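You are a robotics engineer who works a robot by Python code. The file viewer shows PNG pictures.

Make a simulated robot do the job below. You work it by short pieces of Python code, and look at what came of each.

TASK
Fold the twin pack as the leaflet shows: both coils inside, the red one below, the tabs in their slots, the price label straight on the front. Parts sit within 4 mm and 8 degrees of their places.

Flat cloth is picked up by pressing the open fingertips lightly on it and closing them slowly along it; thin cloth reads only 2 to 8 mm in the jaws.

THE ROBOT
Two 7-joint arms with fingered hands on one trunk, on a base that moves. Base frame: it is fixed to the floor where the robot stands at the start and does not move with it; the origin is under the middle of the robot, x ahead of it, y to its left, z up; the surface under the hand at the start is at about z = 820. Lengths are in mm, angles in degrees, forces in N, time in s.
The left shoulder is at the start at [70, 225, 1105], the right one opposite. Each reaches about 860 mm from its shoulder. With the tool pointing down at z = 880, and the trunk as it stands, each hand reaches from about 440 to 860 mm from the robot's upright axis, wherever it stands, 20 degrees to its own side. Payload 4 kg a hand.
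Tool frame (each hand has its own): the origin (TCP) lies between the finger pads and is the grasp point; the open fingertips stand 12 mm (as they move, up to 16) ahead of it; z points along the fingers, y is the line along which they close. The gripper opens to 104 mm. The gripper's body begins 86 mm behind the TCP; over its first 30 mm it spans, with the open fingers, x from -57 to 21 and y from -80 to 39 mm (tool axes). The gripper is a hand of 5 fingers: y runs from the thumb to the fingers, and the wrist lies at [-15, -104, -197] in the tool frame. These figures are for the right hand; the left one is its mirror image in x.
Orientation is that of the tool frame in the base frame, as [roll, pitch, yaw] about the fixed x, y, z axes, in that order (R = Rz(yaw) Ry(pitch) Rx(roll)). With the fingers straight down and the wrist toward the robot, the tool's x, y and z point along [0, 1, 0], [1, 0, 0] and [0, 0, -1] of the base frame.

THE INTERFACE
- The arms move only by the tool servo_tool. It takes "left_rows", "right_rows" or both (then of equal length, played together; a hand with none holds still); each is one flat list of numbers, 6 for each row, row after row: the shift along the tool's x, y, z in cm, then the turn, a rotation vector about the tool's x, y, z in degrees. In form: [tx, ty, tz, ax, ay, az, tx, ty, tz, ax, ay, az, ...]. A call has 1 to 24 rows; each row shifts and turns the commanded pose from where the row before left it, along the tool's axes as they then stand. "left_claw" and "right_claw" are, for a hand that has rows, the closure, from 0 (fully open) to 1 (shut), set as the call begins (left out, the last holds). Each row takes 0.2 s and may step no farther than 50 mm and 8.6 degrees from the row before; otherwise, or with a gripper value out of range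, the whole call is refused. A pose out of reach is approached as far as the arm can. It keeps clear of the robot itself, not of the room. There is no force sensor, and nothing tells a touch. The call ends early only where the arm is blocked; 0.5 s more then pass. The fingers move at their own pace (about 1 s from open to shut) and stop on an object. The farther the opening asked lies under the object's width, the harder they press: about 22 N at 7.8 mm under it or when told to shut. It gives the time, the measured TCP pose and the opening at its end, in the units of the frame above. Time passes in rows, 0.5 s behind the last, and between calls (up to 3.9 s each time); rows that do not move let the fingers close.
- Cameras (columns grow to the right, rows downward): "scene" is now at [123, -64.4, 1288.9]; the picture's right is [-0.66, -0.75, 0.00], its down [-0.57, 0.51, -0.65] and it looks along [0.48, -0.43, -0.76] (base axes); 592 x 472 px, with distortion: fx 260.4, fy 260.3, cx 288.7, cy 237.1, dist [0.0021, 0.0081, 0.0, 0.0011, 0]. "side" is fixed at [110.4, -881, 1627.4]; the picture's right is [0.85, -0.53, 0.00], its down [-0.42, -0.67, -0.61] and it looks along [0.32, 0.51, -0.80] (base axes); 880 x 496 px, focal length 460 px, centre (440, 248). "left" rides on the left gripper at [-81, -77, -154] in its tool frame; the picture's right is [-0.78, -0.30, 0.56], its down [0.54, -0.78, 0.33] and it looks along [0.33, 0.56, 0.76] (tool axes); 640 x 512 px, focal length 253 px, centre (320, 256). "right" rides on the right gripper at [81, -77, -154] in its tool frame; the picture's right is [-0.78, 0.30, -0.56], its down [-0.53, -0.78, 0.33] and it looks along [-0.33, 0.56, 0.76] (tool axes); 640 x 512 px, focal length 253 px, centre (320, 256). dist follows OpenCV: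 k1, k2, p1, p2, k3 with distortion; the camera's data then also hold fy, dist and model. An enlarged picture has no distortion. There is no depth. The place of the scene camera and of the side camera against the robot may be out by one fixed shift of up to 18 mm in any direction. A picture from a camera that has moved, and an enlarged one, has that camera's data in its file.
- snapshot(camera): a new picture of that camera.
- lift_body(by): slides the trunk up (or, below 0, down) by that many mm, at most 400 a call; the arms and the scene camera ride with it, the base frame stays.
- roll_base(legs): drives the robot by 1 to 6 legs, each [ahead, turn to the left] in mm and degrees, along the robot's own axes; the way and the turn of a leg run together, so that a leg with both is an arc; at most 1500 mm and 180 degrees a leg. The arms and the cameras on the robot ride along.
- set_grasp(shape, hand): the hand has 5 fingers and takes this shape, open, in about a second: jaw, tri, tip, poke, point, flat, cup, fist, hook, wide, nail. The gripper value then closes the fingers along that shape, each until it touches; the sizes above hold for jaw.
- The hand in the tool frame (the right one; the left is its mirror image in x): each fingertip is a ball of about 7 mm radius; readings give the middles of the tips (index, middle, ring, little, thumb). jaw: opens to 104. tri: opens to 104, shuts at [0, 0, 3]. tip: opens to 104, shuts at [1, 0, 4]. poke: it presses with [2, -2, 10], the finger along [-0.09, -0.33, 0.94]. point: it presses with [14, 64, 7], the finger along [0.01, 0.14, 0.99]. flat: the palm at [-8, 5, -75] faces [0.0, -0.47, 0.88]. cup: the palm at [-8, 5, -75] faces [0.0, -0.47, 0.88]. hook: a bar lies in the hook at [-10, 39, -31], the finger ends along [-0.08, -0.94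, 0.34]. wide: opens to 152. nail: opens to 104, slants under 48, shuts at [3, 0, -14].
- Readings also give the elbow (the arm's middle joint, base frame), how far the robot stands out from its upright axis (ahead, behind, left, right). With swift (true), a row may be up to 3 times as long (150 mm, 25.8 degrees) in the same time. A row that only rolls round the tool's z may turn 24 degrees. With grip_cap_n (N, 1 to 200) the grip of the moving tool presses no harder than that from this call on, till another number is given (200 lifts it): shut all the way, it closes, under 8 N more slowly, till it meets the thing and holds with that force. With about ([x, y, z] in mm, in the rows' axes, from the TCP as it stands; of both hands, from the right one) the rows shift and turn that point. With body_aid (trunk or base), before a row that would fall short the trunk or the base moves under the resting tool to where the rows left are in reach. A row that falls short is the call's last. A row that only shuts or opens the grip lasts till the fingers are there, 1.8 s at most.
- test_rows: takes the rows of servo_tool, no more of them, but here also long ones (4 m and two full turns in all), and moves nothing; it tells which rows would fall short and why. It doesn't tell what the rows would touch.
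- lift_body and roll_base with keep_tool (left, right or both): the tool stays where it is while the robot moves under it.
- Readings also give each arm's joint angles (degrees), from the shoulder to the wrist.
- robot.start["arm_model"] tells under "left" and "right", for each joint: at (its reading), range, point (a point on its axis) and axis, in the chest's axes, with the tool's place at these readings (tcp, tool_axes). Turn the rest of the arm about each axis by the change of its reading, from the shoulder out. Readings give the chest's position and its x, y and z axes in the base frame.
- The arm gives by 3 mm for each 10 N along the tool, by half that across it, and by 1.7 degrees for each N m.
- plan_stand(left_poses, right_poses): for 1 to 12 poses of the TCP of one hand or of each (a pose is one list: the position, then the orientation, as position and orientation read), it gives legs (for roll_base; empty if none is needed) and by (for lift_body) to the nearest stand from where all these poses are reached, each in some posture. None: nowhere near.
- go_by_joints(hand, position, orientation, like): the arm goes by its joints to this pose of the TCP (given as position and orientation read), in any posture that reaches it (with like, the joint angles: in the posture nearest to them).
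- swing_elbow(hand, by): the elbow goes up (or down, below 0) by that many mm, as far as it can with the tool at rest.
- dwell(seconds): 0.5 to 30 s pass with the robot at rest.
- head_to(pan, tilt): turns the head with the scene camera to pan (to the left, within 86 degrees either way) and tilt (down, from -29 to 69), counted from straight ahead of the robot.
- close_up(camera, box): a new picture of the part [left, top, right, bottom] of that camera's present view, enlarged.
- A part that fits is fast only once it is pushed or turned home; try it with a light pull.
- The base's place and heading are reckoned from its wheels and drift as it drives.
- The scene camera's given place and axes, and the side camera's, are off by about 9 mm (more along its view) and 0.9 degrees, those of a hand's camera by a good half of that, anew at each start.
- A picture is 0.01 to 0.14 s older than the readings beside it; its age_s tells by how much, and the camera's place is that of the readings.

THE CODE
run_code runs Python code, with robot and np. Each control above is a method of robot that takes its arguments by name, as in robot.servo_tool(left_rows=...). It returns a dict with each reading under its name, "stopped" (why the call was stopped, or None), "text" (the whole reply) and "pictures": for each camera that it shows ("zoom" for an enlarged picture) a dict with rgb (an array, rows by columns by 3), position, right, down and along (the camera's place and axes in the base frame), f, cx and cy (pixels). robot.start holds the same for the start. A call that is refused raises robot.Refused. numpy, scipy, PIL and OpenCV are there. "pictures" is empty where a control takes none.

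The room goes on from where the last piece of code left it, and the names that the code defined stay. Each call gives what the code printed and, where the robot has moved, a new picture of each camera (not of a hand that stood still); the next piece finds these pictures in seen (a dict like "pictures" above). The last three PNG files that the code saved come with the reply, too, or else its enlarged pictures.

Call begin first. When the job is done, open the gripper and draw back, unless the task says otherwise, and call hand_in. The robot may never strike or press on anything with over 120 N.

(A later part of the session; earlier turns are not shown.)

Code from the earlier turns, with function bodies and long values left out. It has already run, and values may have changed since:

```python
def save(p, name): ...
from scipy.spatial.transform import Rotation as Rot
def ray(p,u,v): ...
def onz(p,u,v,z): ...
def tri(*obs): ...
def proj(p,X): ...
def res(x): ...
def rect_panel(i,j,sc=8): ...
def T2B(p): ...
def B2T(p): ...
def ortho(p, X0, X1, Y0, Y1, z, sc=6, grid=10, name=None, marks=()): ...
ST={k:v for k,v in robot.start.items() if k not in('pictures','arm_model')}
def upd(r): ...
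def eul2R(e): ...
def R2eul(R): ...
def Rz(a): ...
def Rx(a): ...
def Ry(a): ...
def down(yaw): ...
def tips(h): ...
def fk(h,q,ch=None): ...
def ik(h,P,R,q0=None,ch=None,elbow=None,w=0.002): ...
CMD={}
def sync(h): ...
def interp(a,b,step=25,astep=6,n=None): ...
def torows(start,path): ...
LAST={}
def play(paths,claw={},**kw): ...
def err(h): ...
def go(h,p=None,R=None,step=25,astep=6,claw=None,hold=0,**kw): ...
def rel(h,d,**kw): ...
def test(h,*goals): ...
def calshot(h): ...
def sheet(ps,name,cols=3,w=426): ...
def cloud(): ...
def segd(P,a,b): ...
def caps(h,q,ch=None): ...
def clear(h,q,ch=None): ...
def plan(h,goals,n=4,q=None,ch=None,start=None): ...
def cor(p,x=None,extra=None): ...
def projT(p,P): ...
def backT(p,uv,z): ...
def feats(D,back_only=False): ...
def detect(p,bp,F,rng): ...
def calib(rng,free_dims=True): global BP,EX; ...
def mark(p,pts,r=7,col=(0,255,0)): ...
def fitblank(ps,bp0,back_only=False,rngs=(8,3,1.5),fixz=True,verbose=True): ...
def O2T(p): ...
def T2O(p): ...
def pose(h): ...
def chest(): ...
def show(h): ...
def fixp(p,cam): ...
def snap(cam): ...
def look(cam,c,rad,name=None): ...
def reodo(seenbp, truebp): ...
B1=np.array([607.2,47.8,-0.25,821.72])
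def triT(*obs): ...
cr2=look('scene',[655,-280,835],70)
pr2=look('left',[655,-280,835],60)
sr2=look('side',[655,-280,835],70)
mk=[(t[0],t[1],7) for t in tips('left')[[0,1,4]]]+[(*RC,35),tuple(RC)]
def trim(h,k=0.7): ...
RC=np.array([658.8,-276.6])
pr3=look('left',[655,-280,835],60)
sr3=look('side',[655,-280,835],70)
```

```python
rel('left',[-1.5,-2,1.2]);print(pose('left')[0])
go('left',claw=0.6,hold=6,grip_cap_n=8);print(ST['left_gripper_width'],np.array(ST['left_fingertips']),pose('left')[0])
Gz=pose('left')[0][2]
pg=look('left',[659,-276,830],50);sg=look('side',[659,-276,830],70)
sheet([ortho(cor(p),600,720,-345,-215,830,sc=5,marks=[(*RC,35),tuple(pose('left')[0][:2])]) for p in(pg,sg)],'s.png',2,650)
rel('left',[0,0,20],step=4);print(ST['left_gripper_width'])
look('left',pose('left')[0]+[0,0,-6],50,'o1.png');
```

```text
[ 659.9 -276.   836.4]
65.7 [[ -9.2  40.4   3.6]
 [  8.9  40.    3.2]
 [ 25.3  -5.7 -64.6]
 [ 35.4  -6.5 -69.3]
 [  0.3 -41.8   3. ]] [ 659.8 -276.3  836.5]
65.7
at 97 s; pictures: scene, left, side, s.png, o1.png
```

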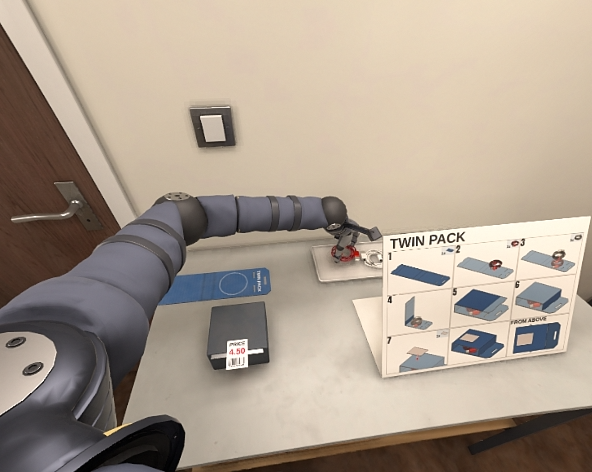

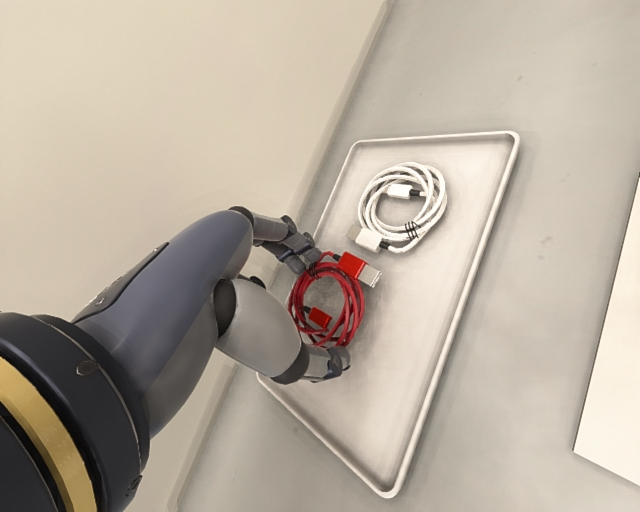

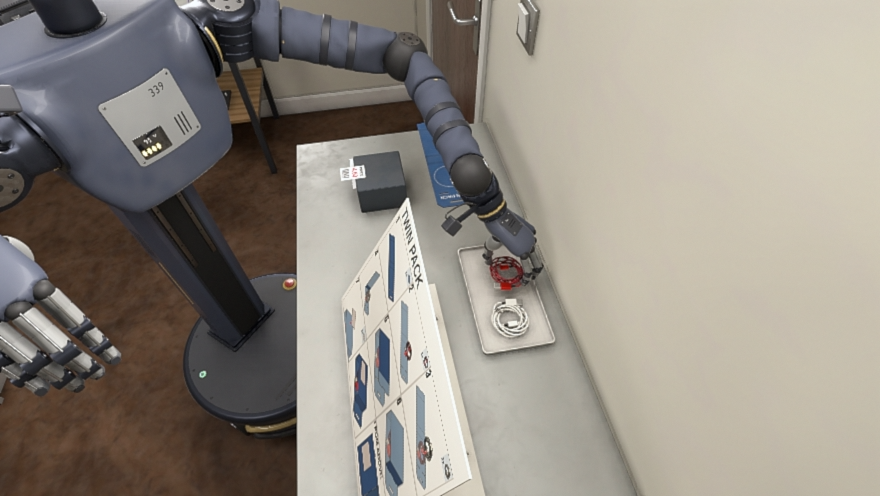

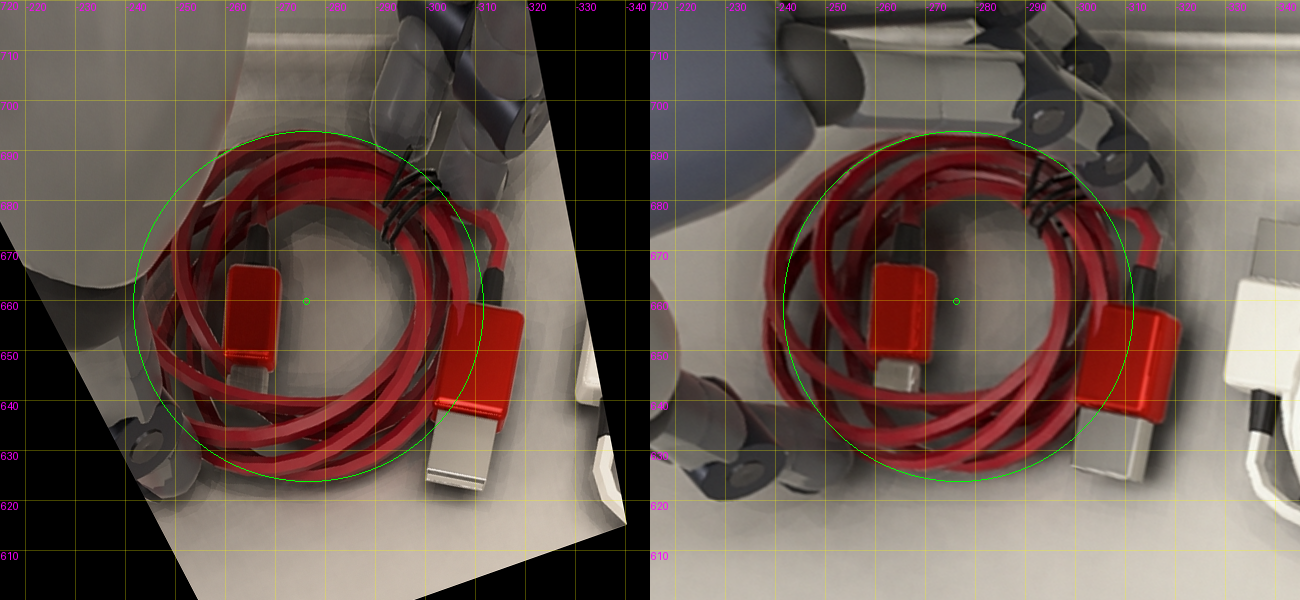

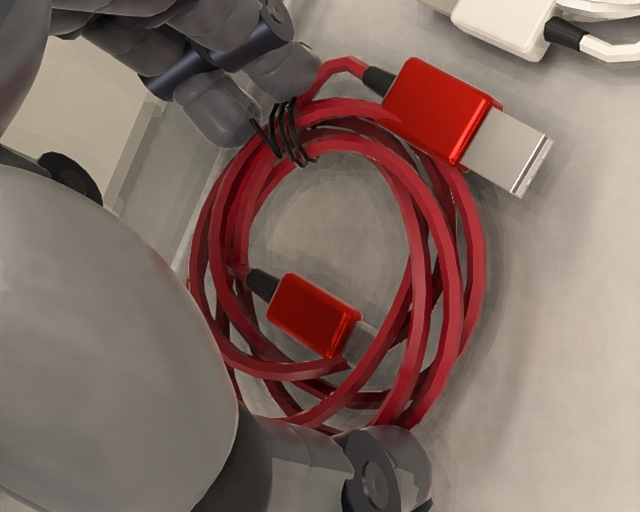

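```python
go('left',[655,-270,880],step=10)
go('left',[630,-120,890],down(-60),step=15,astep=4)
go('left',[606.4,45,850],down(-81.2),step=12,astep=4);print(err('left'),ST['left_gripper_width']);show('left');print(clear('left',ST['left_joint angles']))
trim('left',.5)
go('left',[606.4,45,840],down(-81.2),step=4);print(err('left'))
pg=look('left',[607,40,825],75);sg=look('side',[607,40,825],80);cg=look('scene',[607,40,825],80)
bl=[fitblank([p],B1,back_only=True,rngs=(4,2,1.5)) for p in(pg,sg,cg)]
dz=pose('left')[0][2]-Gz
sheet([ortho(cor(p),545,670,-20,110,830+dz,sc=5,marks=[(607.7,47,35),(555.2,39.8)]) for p in(pg,sg,cg)]+[pg],'s.png',2,650)
```

```text
(array([-0.1,  2. ,  1.2]), array([-0.2, -0. ,  0.6])) 65.9
left p [606.3  47.  851.2] y [0.163, -0.987, 0.003] z [0.001, -0.003, -1.0] w 65.9 elb [ 430.   359.2 1201.3] q [ 58.6  92.1 -88.7 102.3 116.3 -30.3 -50.2]
{'leaflet': (334, 'palm'), 'disp': (85, 'cam'), 'table': (82, 'palm'), 'wall': (107, 'palm'), 'stand': (313, 'palm')}
(array([-0.1,  1.2,  0.8]), array([-0. , -0. ,  0.1]))
blank [605.23, 49.27, -0.32, 821.72] n [53] rms 0.23
blank [607.21, 47.6, -0.27, 821.72] n [93] rms 0.16
blank [607.86, 46.85, -0.3, 821.72] n [86] rms 0.18
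at 106 s; pictures: scene, left, side, s.png
```

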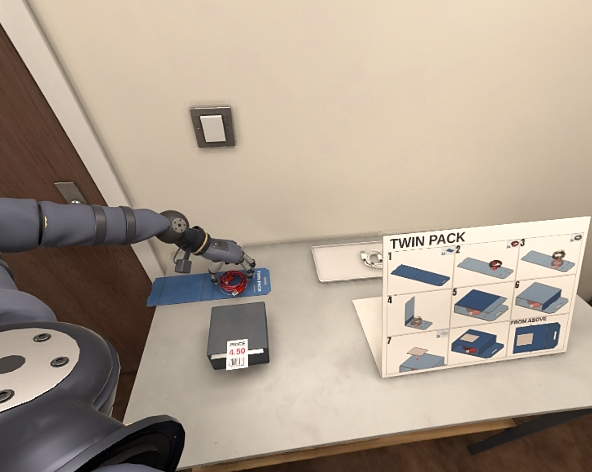

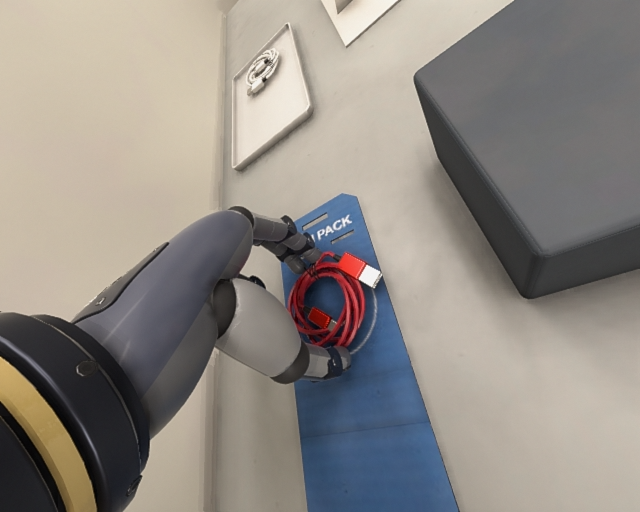

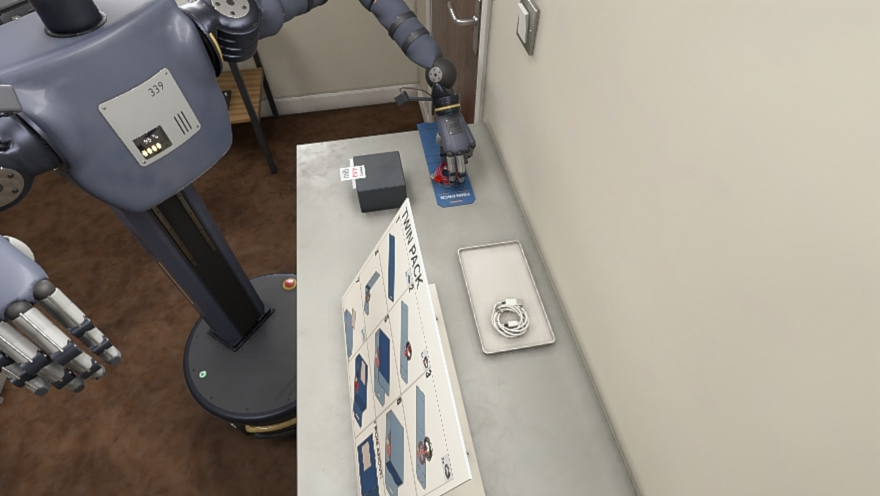

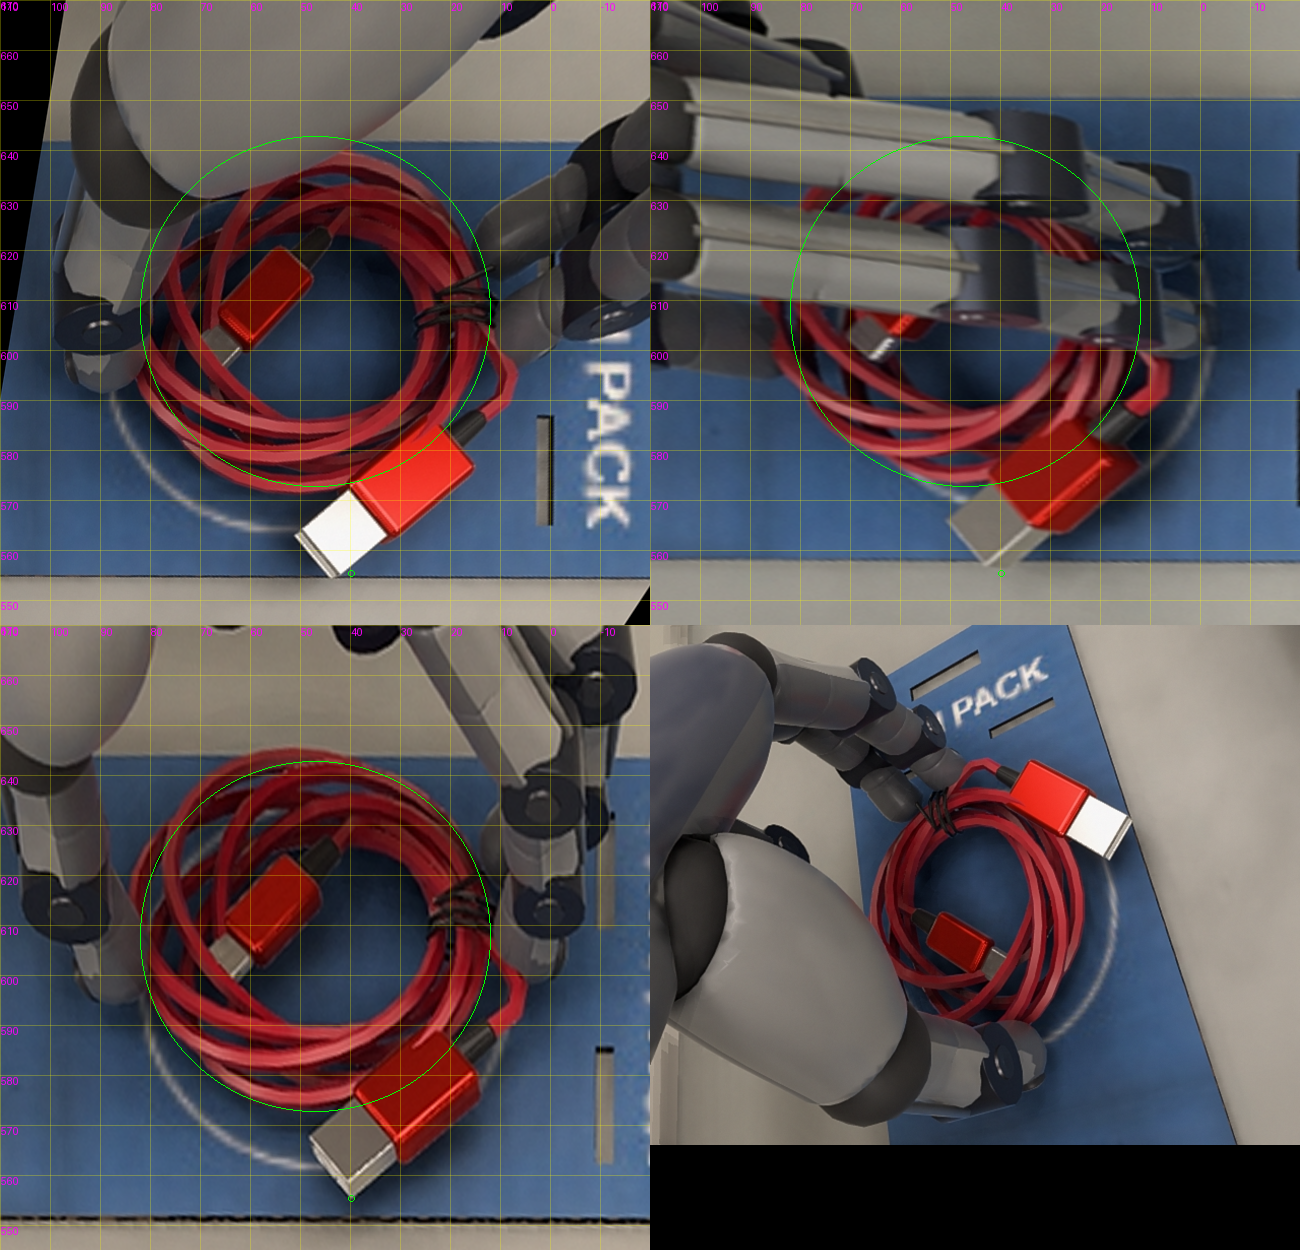

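```python
go('left',[606.2,44.2,837],down(-79.4),step=1.5,astep=1);print(err('left'))
for z in (835.5,834.7,834):
    go('left',[606.2,44.2,z],step=1);e=err('left')[0];print(z,e,pose('left')[0])
    if e[2]>1.6: break
go('left',claw=0.22,hold=4);print(ST['left_gripper_width'])
rel('left',[0,0,25],step=5);go('left',[620,20,900],down(-60),step=12)
def coilcheck(zc,extra=[]):
    ps=[look(c,[607,40,825],80) for c in('left','side','scene')];ims=[]
    for p in ps:
        b=fitblank([p],B1,back_only=True,rngs=(4,2,1.5));R2=Rz(b[2])[:2,:2]
        mk=[(*(b[:2]+R2@[0,-.8]),35),tuple(b[:2]+R2@[-52,-8.2]),tuple(b[:2]+R2@[52,6.1])]
        ims.append(ortho(cor(p),545,670,-20,110,zc,sc=5,marks=mk))
    sheet(ims+[ps[0]],'s.png',2,650);return ps
ps=coilcheck(828.5)
```

```text
(array([ 0.4,  0.9, -0.2]), array([-0. ,  0.1,  0.2]))
835.5 [ 0.8 -0.6 -0.4] [607.   43.6 835.1]
834.7 [ 1.2 -0.4 -0.4] [607.4  43.8 834.3]
834 [ 1.1 -0.3  0.3] [607.3  43.9 834.3]
80.0
blank [606.72, 49.62, -0.1, 821.72] n [71] rms 0.23
blank [607.16, 47.59, -0.23, 821.72] n [95] rms 0.36
blank [607.69, 46.96, -0.26, 821.72] n [98] rms 0.32
at 113 s; pictures: scene, left, side, s.png
```

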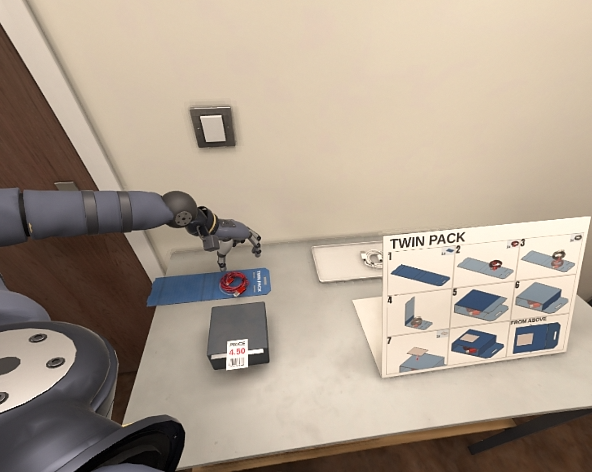

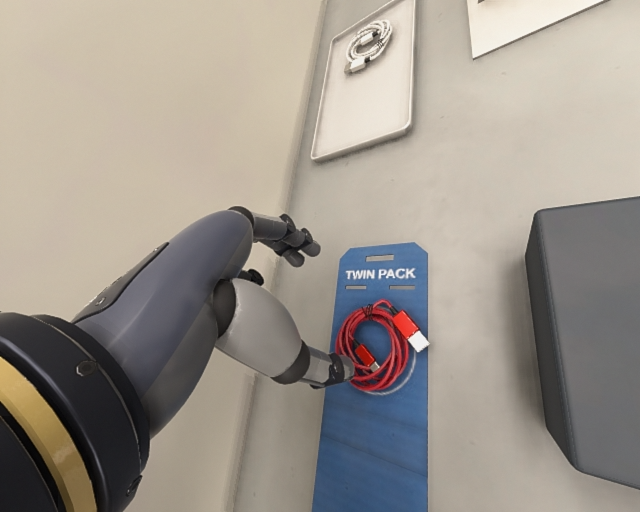

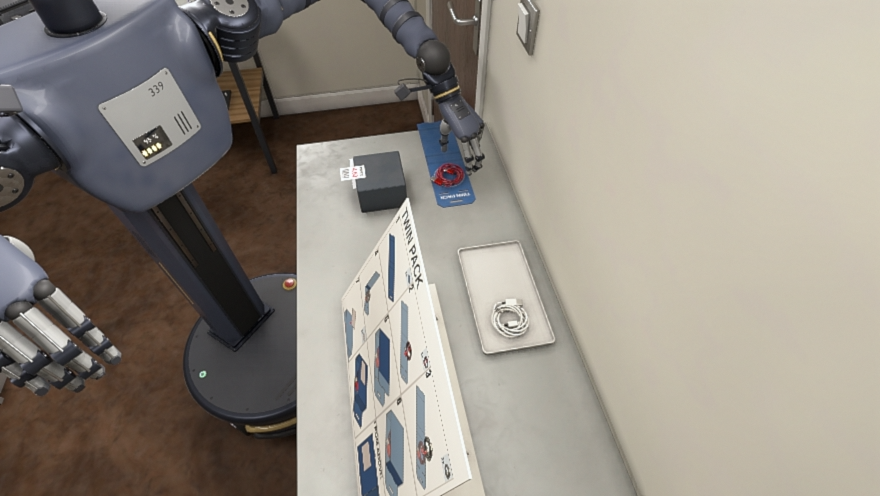

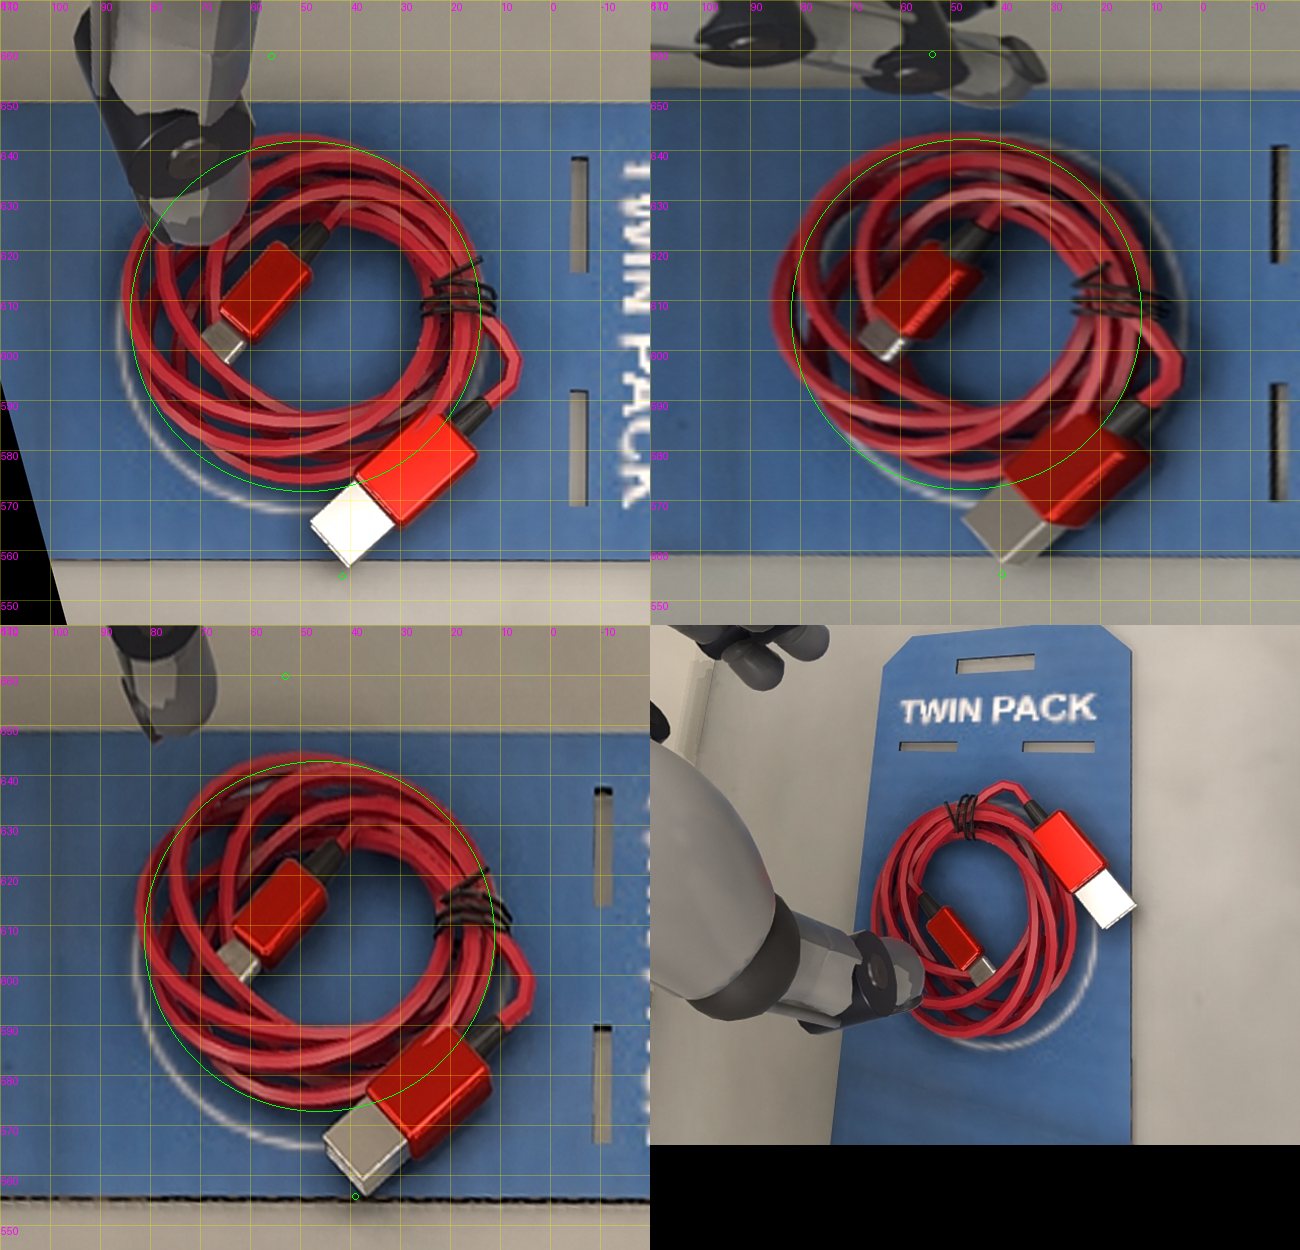

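```python
WC=np.array([640.1,-379.0])
for p,y in [([640,-150,885],-45),([645,-270,878],-40),([643,-330,874],-39),([*WC,870],-38)]:
    go('left',p,down(y),step=12,astep=4);c=clear('left',ST['left_joint angles']);print(c['leaflet'],c['wall'],O2T(ST['left_elbow']),err('left')[0])
    if c['leaflet'][0]<15: break
pw2=look('left',[640,-379,830],60);sw2=look('side',[640,-379,830],70)
mk=[(t[0],t[1],7) for t in tips('left')[[0,1,4]]]+[(*WC,35),tuple(WC)]
sheet([ortho(cor(p),580,705,-445,-315,830,sc=5,marks=mk) for p in(pw2,sw2)],'s.png',2,650)
```

```text
(104, 'cam') (75, 'palm') [ 507.2  229.  1147.2] [ 1.4  0.1 -1.1]
(35, 'cam') (69, 'palm') [ 523.   107.2 1122.7] [ 2.3 -0.5  0.3]
(36, 'cam') (71, 'palm') [ 511.7   48.6 1114.1] [ 0.9 -0.6 -2.4]
(35, 'fore') (75, 'palm') [ 492.4   -9.4 1110.3] [ 0.3 -0.6 -2.4]
at 122 s; pictures: scene, left, side, s.png
```

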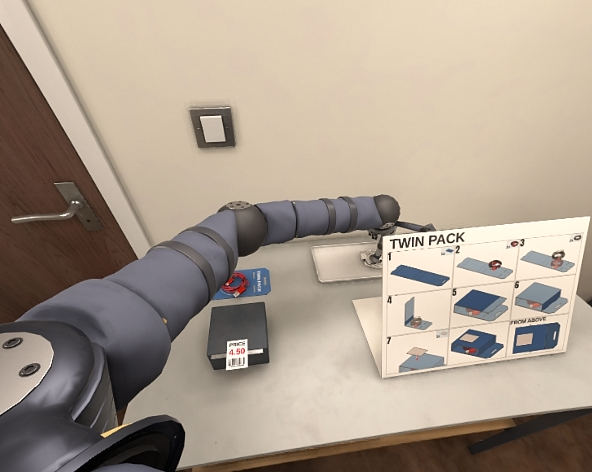

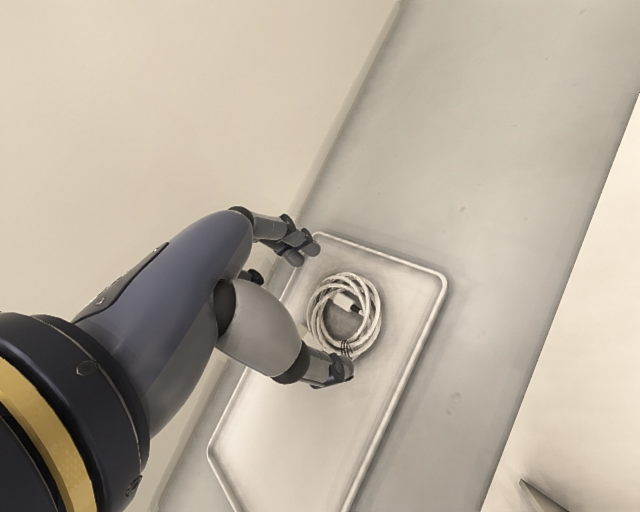

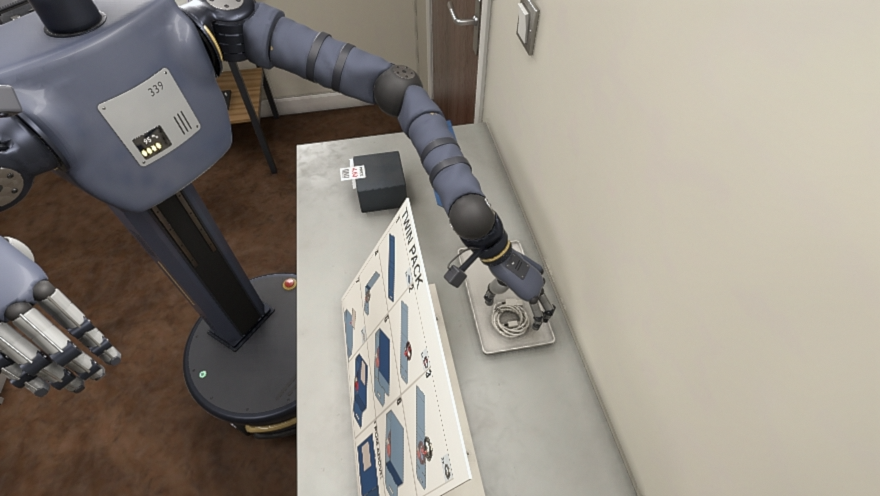

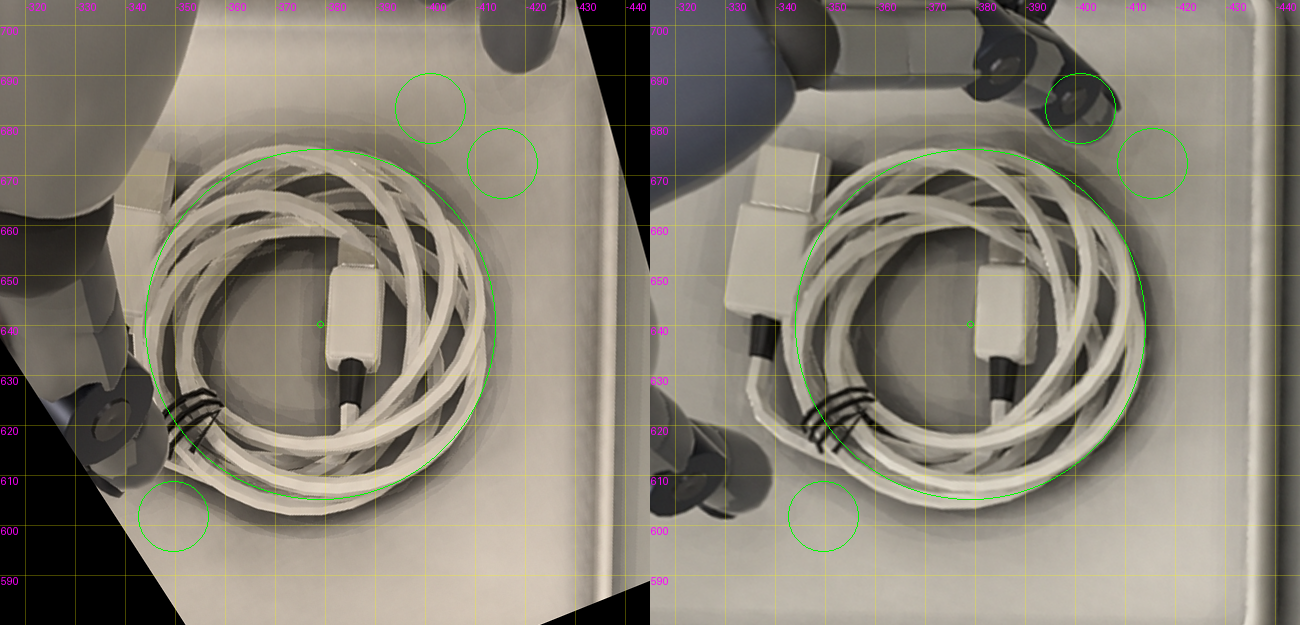

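```python
WC=np.array([639.0,-377.8])
go('left',[*WC,856],down(-38),step=4,claw=0.18);print(err('left')[0],clear('left',ST['left_joint angles'])['leaflet'])
pw2=look('left',[640,-379,830],60);ortho(cor(pw2),580,705,-445,-315,830,sc=4,marks=[(*WC,35)],name='o1.png')
for z in (846,841,839,837.5):
    go('left',[*WC,z],step=2.5);e=err('left')[0];print(z,e,pose('left')[0],clear('left',ST['left_joint angles'])['leaflet'])
    if e[2]>1.8: break
sw2=look('side',[640,-379,830],70,'o2.png')
```

```text
[ 0.6 -0.5 -1.6] (37, 'fore')
846 [ 2.3 -1.6 -3.5] [ 641.3 -379.4  842.5] (39, 'fore')
841 [ 1.5  0.2 -2.4] [ 640.5 -377.6  838.6] (41, 'fore')
839 [ 1.1 -0.5 -0.9] [ 640.1 -378.3  838.1] (41, 'fore')
837.5 [ 1.1  0.2 -1.1] [ 640.1 -377.6  836.4] (41, 'fore')
at 126 s; pictures: scene, left, side, o1.png, o2.png
```

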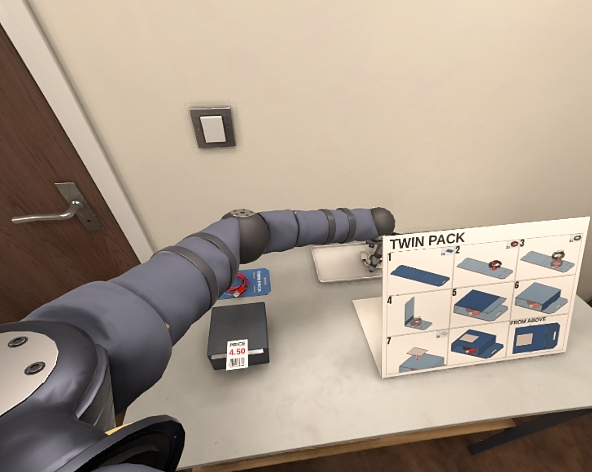

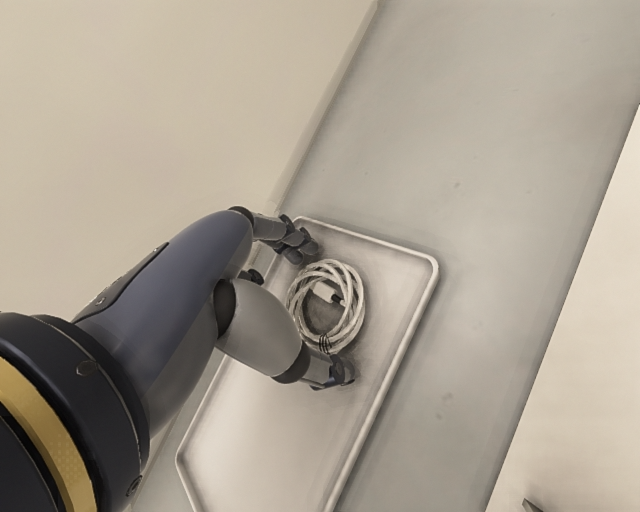

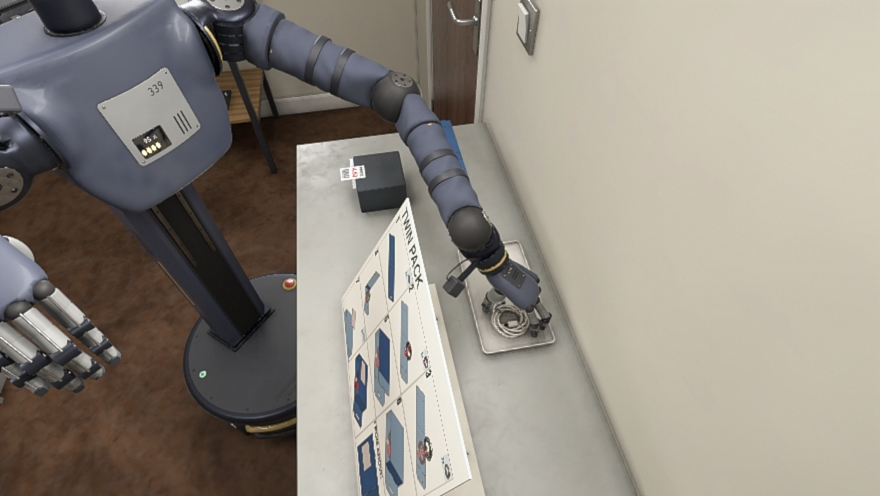

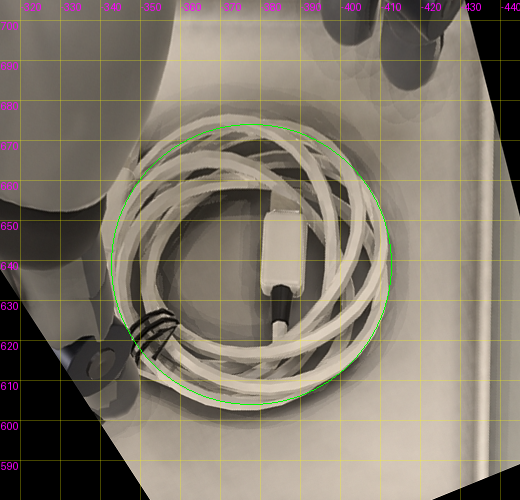

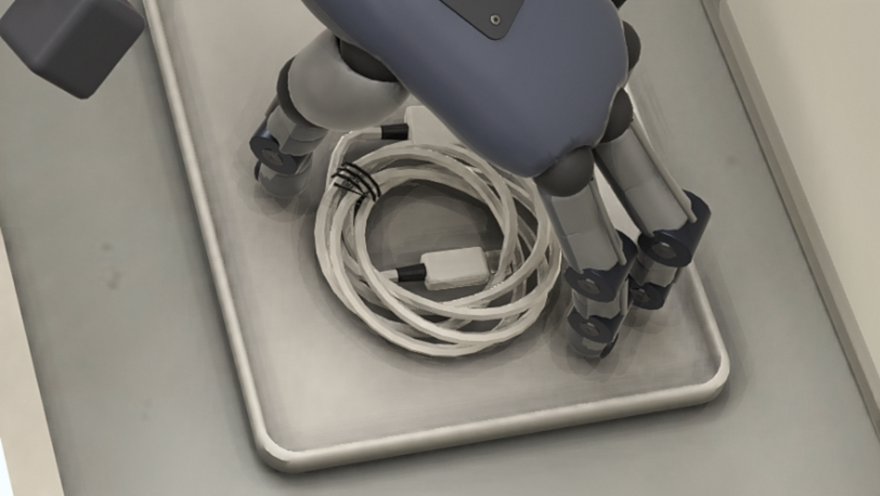

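```python
rel('left',[-1,0.5,0])
go('left',claw=0.6,hold=6,grip_cap_n=8);print(ST['left_gripper_width'],np.array(ST['left_fingertips']),pose('left')[0])
Gz=pose('left')[0][2];Gp=pose('left')
pg=look('left',[639,-377,830],55);sg=look('side',[639,-377,830],70)
sheet([ortho(cor(p),580,705,-445,-315,830,sc=5,marks=[(*WC,35),tuple(pose('left')[0][:2])]) for p in(pg,sg)],'s.png',2,650)
rel('left',[0,0,20],step=4);print(ST['left_gripper_width'])
look('left',pose('left')[0]+[0,0,-6],50,'o1.png');
```

```text
66.8 [[ -9.1  40.6   4.2]
 [  9.4  40.8   3.9]
 [ 24.5  -5.  -65.2]
 [ 36.7  -6.2 -69.8]
 [  0.1 -41.3   3. ]] [ 638.  -377.9  835.8]
66.9
at 131 s; pictures: scene, left, side, s.png, o1.png
```

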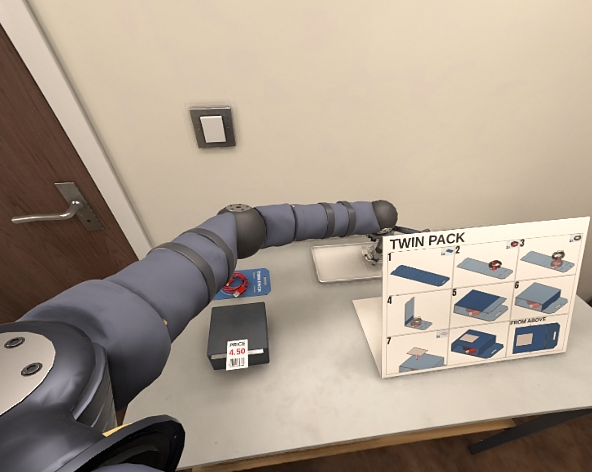

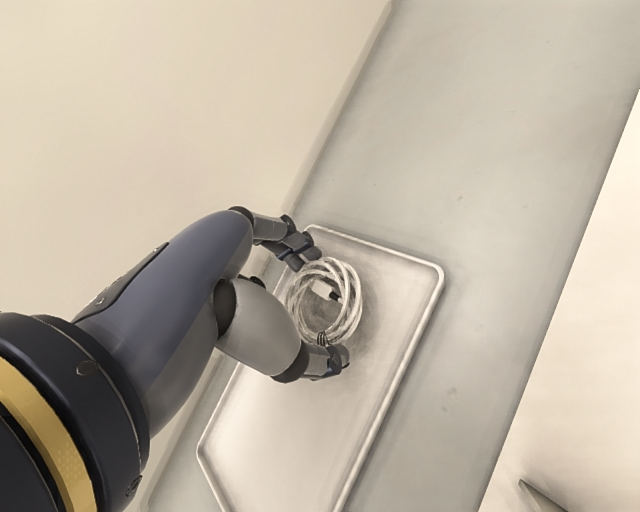

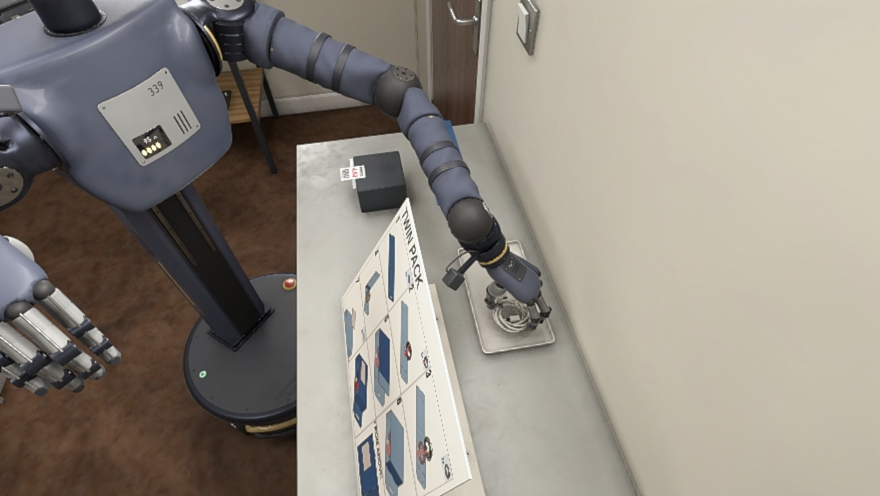

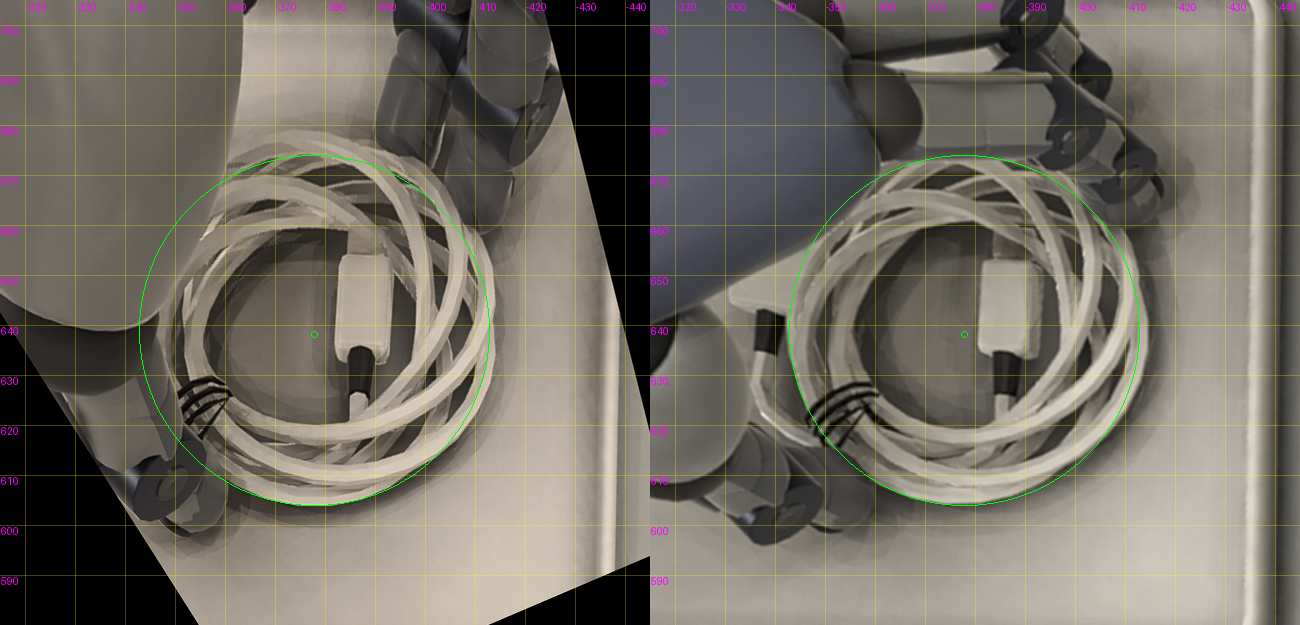

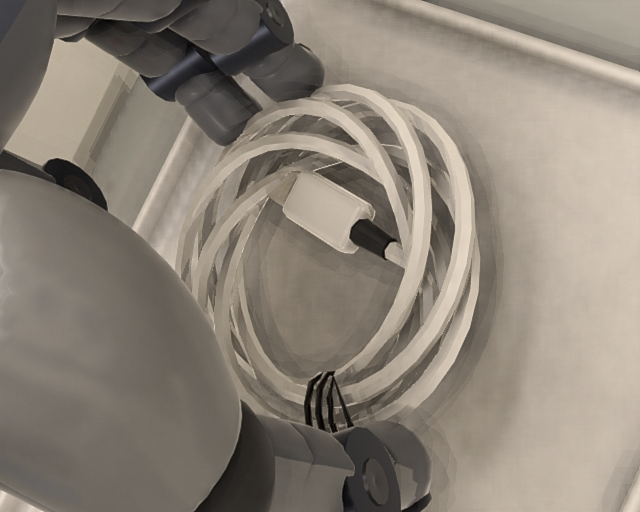

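```python
go('left',[642,-370,876],step=6)
go('left',[645,-260,882],down(-42),step=12)
go('left',[630,-100,890],down(-60),step=15,astep=4)
go('left',[606.5,49.2,880],down(-78.2),step=12,astep=4)
go('left',[606.5,49.2,856],step=5);print(err('left'),ST['left_gripper_width'])
dz=pose('left')[0][2]-Gz;print(pose('left')[0],dz)
ps=coilcheck(830+dz)
```

```text
(array([ 0.4,  1.1, -0.9]), array([ 0.1, -0.1,  0.3])) 66.4
[606.9  50.3 855.1] 19.300000000000068
blank [604.66, 48.94, -0.37, 821.72] n [50] rms 0.24
blank [607.19, 47.59, -0.25, 821.72] n [89] rms 0.16
blank [607.78, 46.9, -0.24, 821.72] n [79] rms 0.21
at 141 s; pictures: scene, left, side, s.png
```

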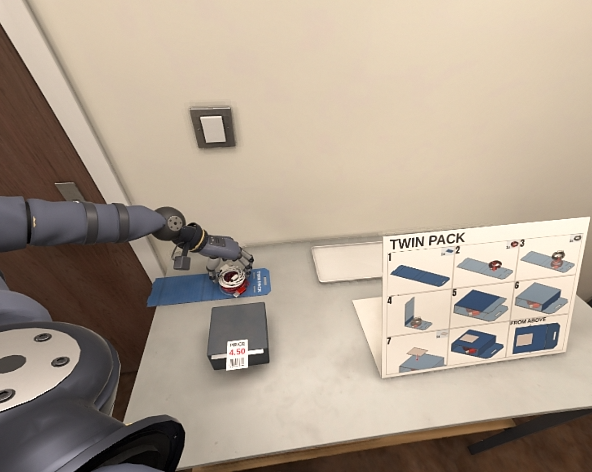

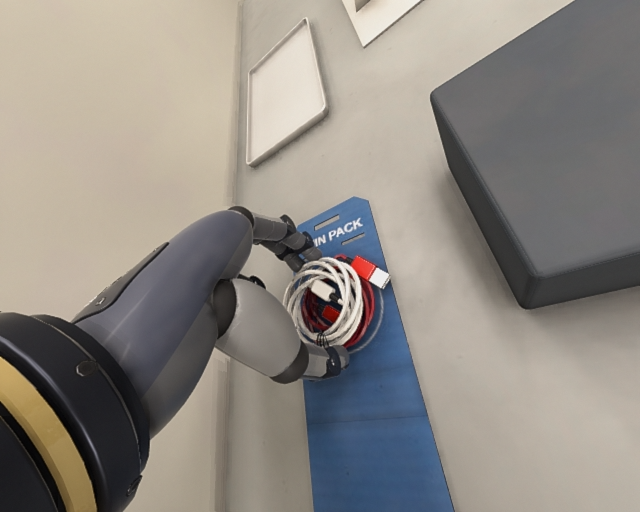

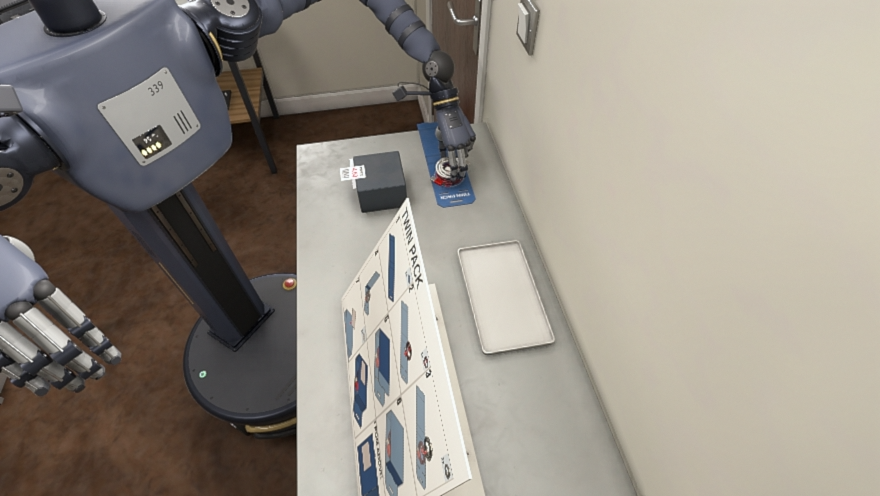

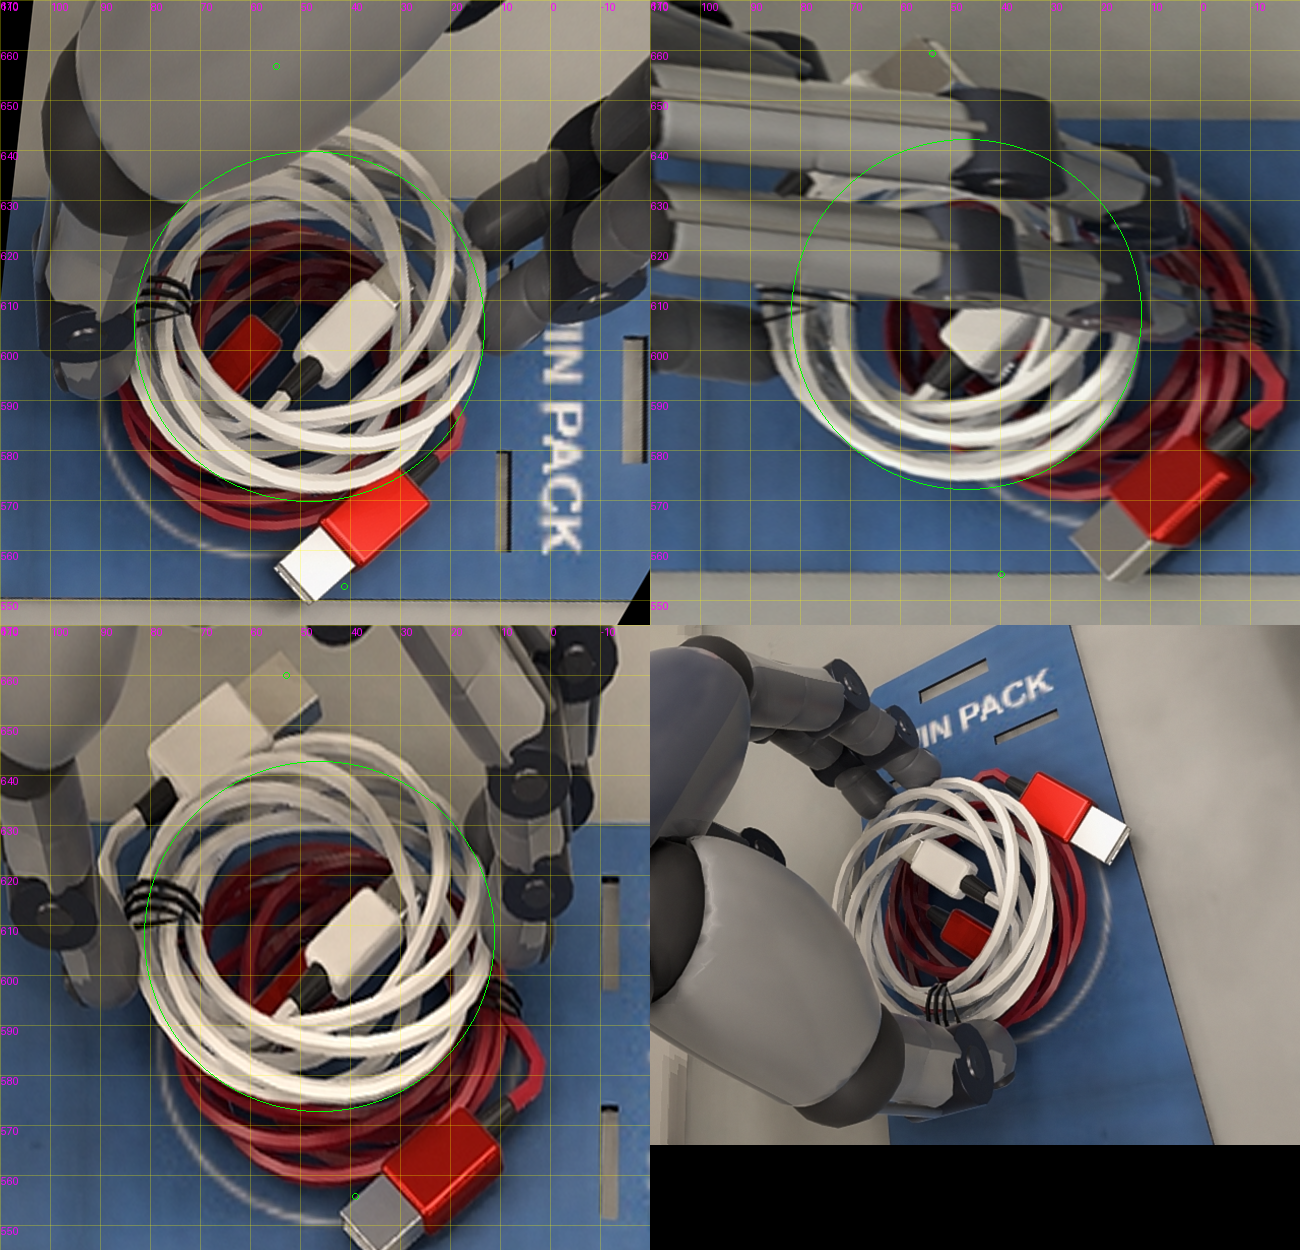

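```python
for z in (851,849.5,848.5,847.5,846.7,846):
    go('left',[605.0,48.2,z],step=1.5);e=err('left')[0];print(z,e,pose('left')[0])
    if e[2]>1.3: break
dz=pose('left')[0][2]-Gz
ps=coilcheck(830+dz)
```

```text
851 [ 1.7 -0.6 -1.5] [606.7  47.6 849.5]
849.5 [ 0.4 -0.1 -0.6] [605.4  48.1 848.9]
848.5 [ 0.7  0.6 -0.6] [605.7  48.8 847.9]
847.5 [ 2.2  0.9 -1.4] [607.2  49.1 846.1]
846.7 [ 2.3  1.  -0.6] [607.3  49.2 846.1]
846 [2.8 0.1 0.8] [607.8  48.3 846.8]
blank [605.44, 47.84, -0.35, 821.72] n [49] rms 0.35
blank [607.18, 47.6, -0.26, 821.72] n [87] rms 0.15
blank [607.79, 46.86, -0.28, 821.72] n [80] rms 0.17
at 145 s; pictures: scene, left, side, s.png
```

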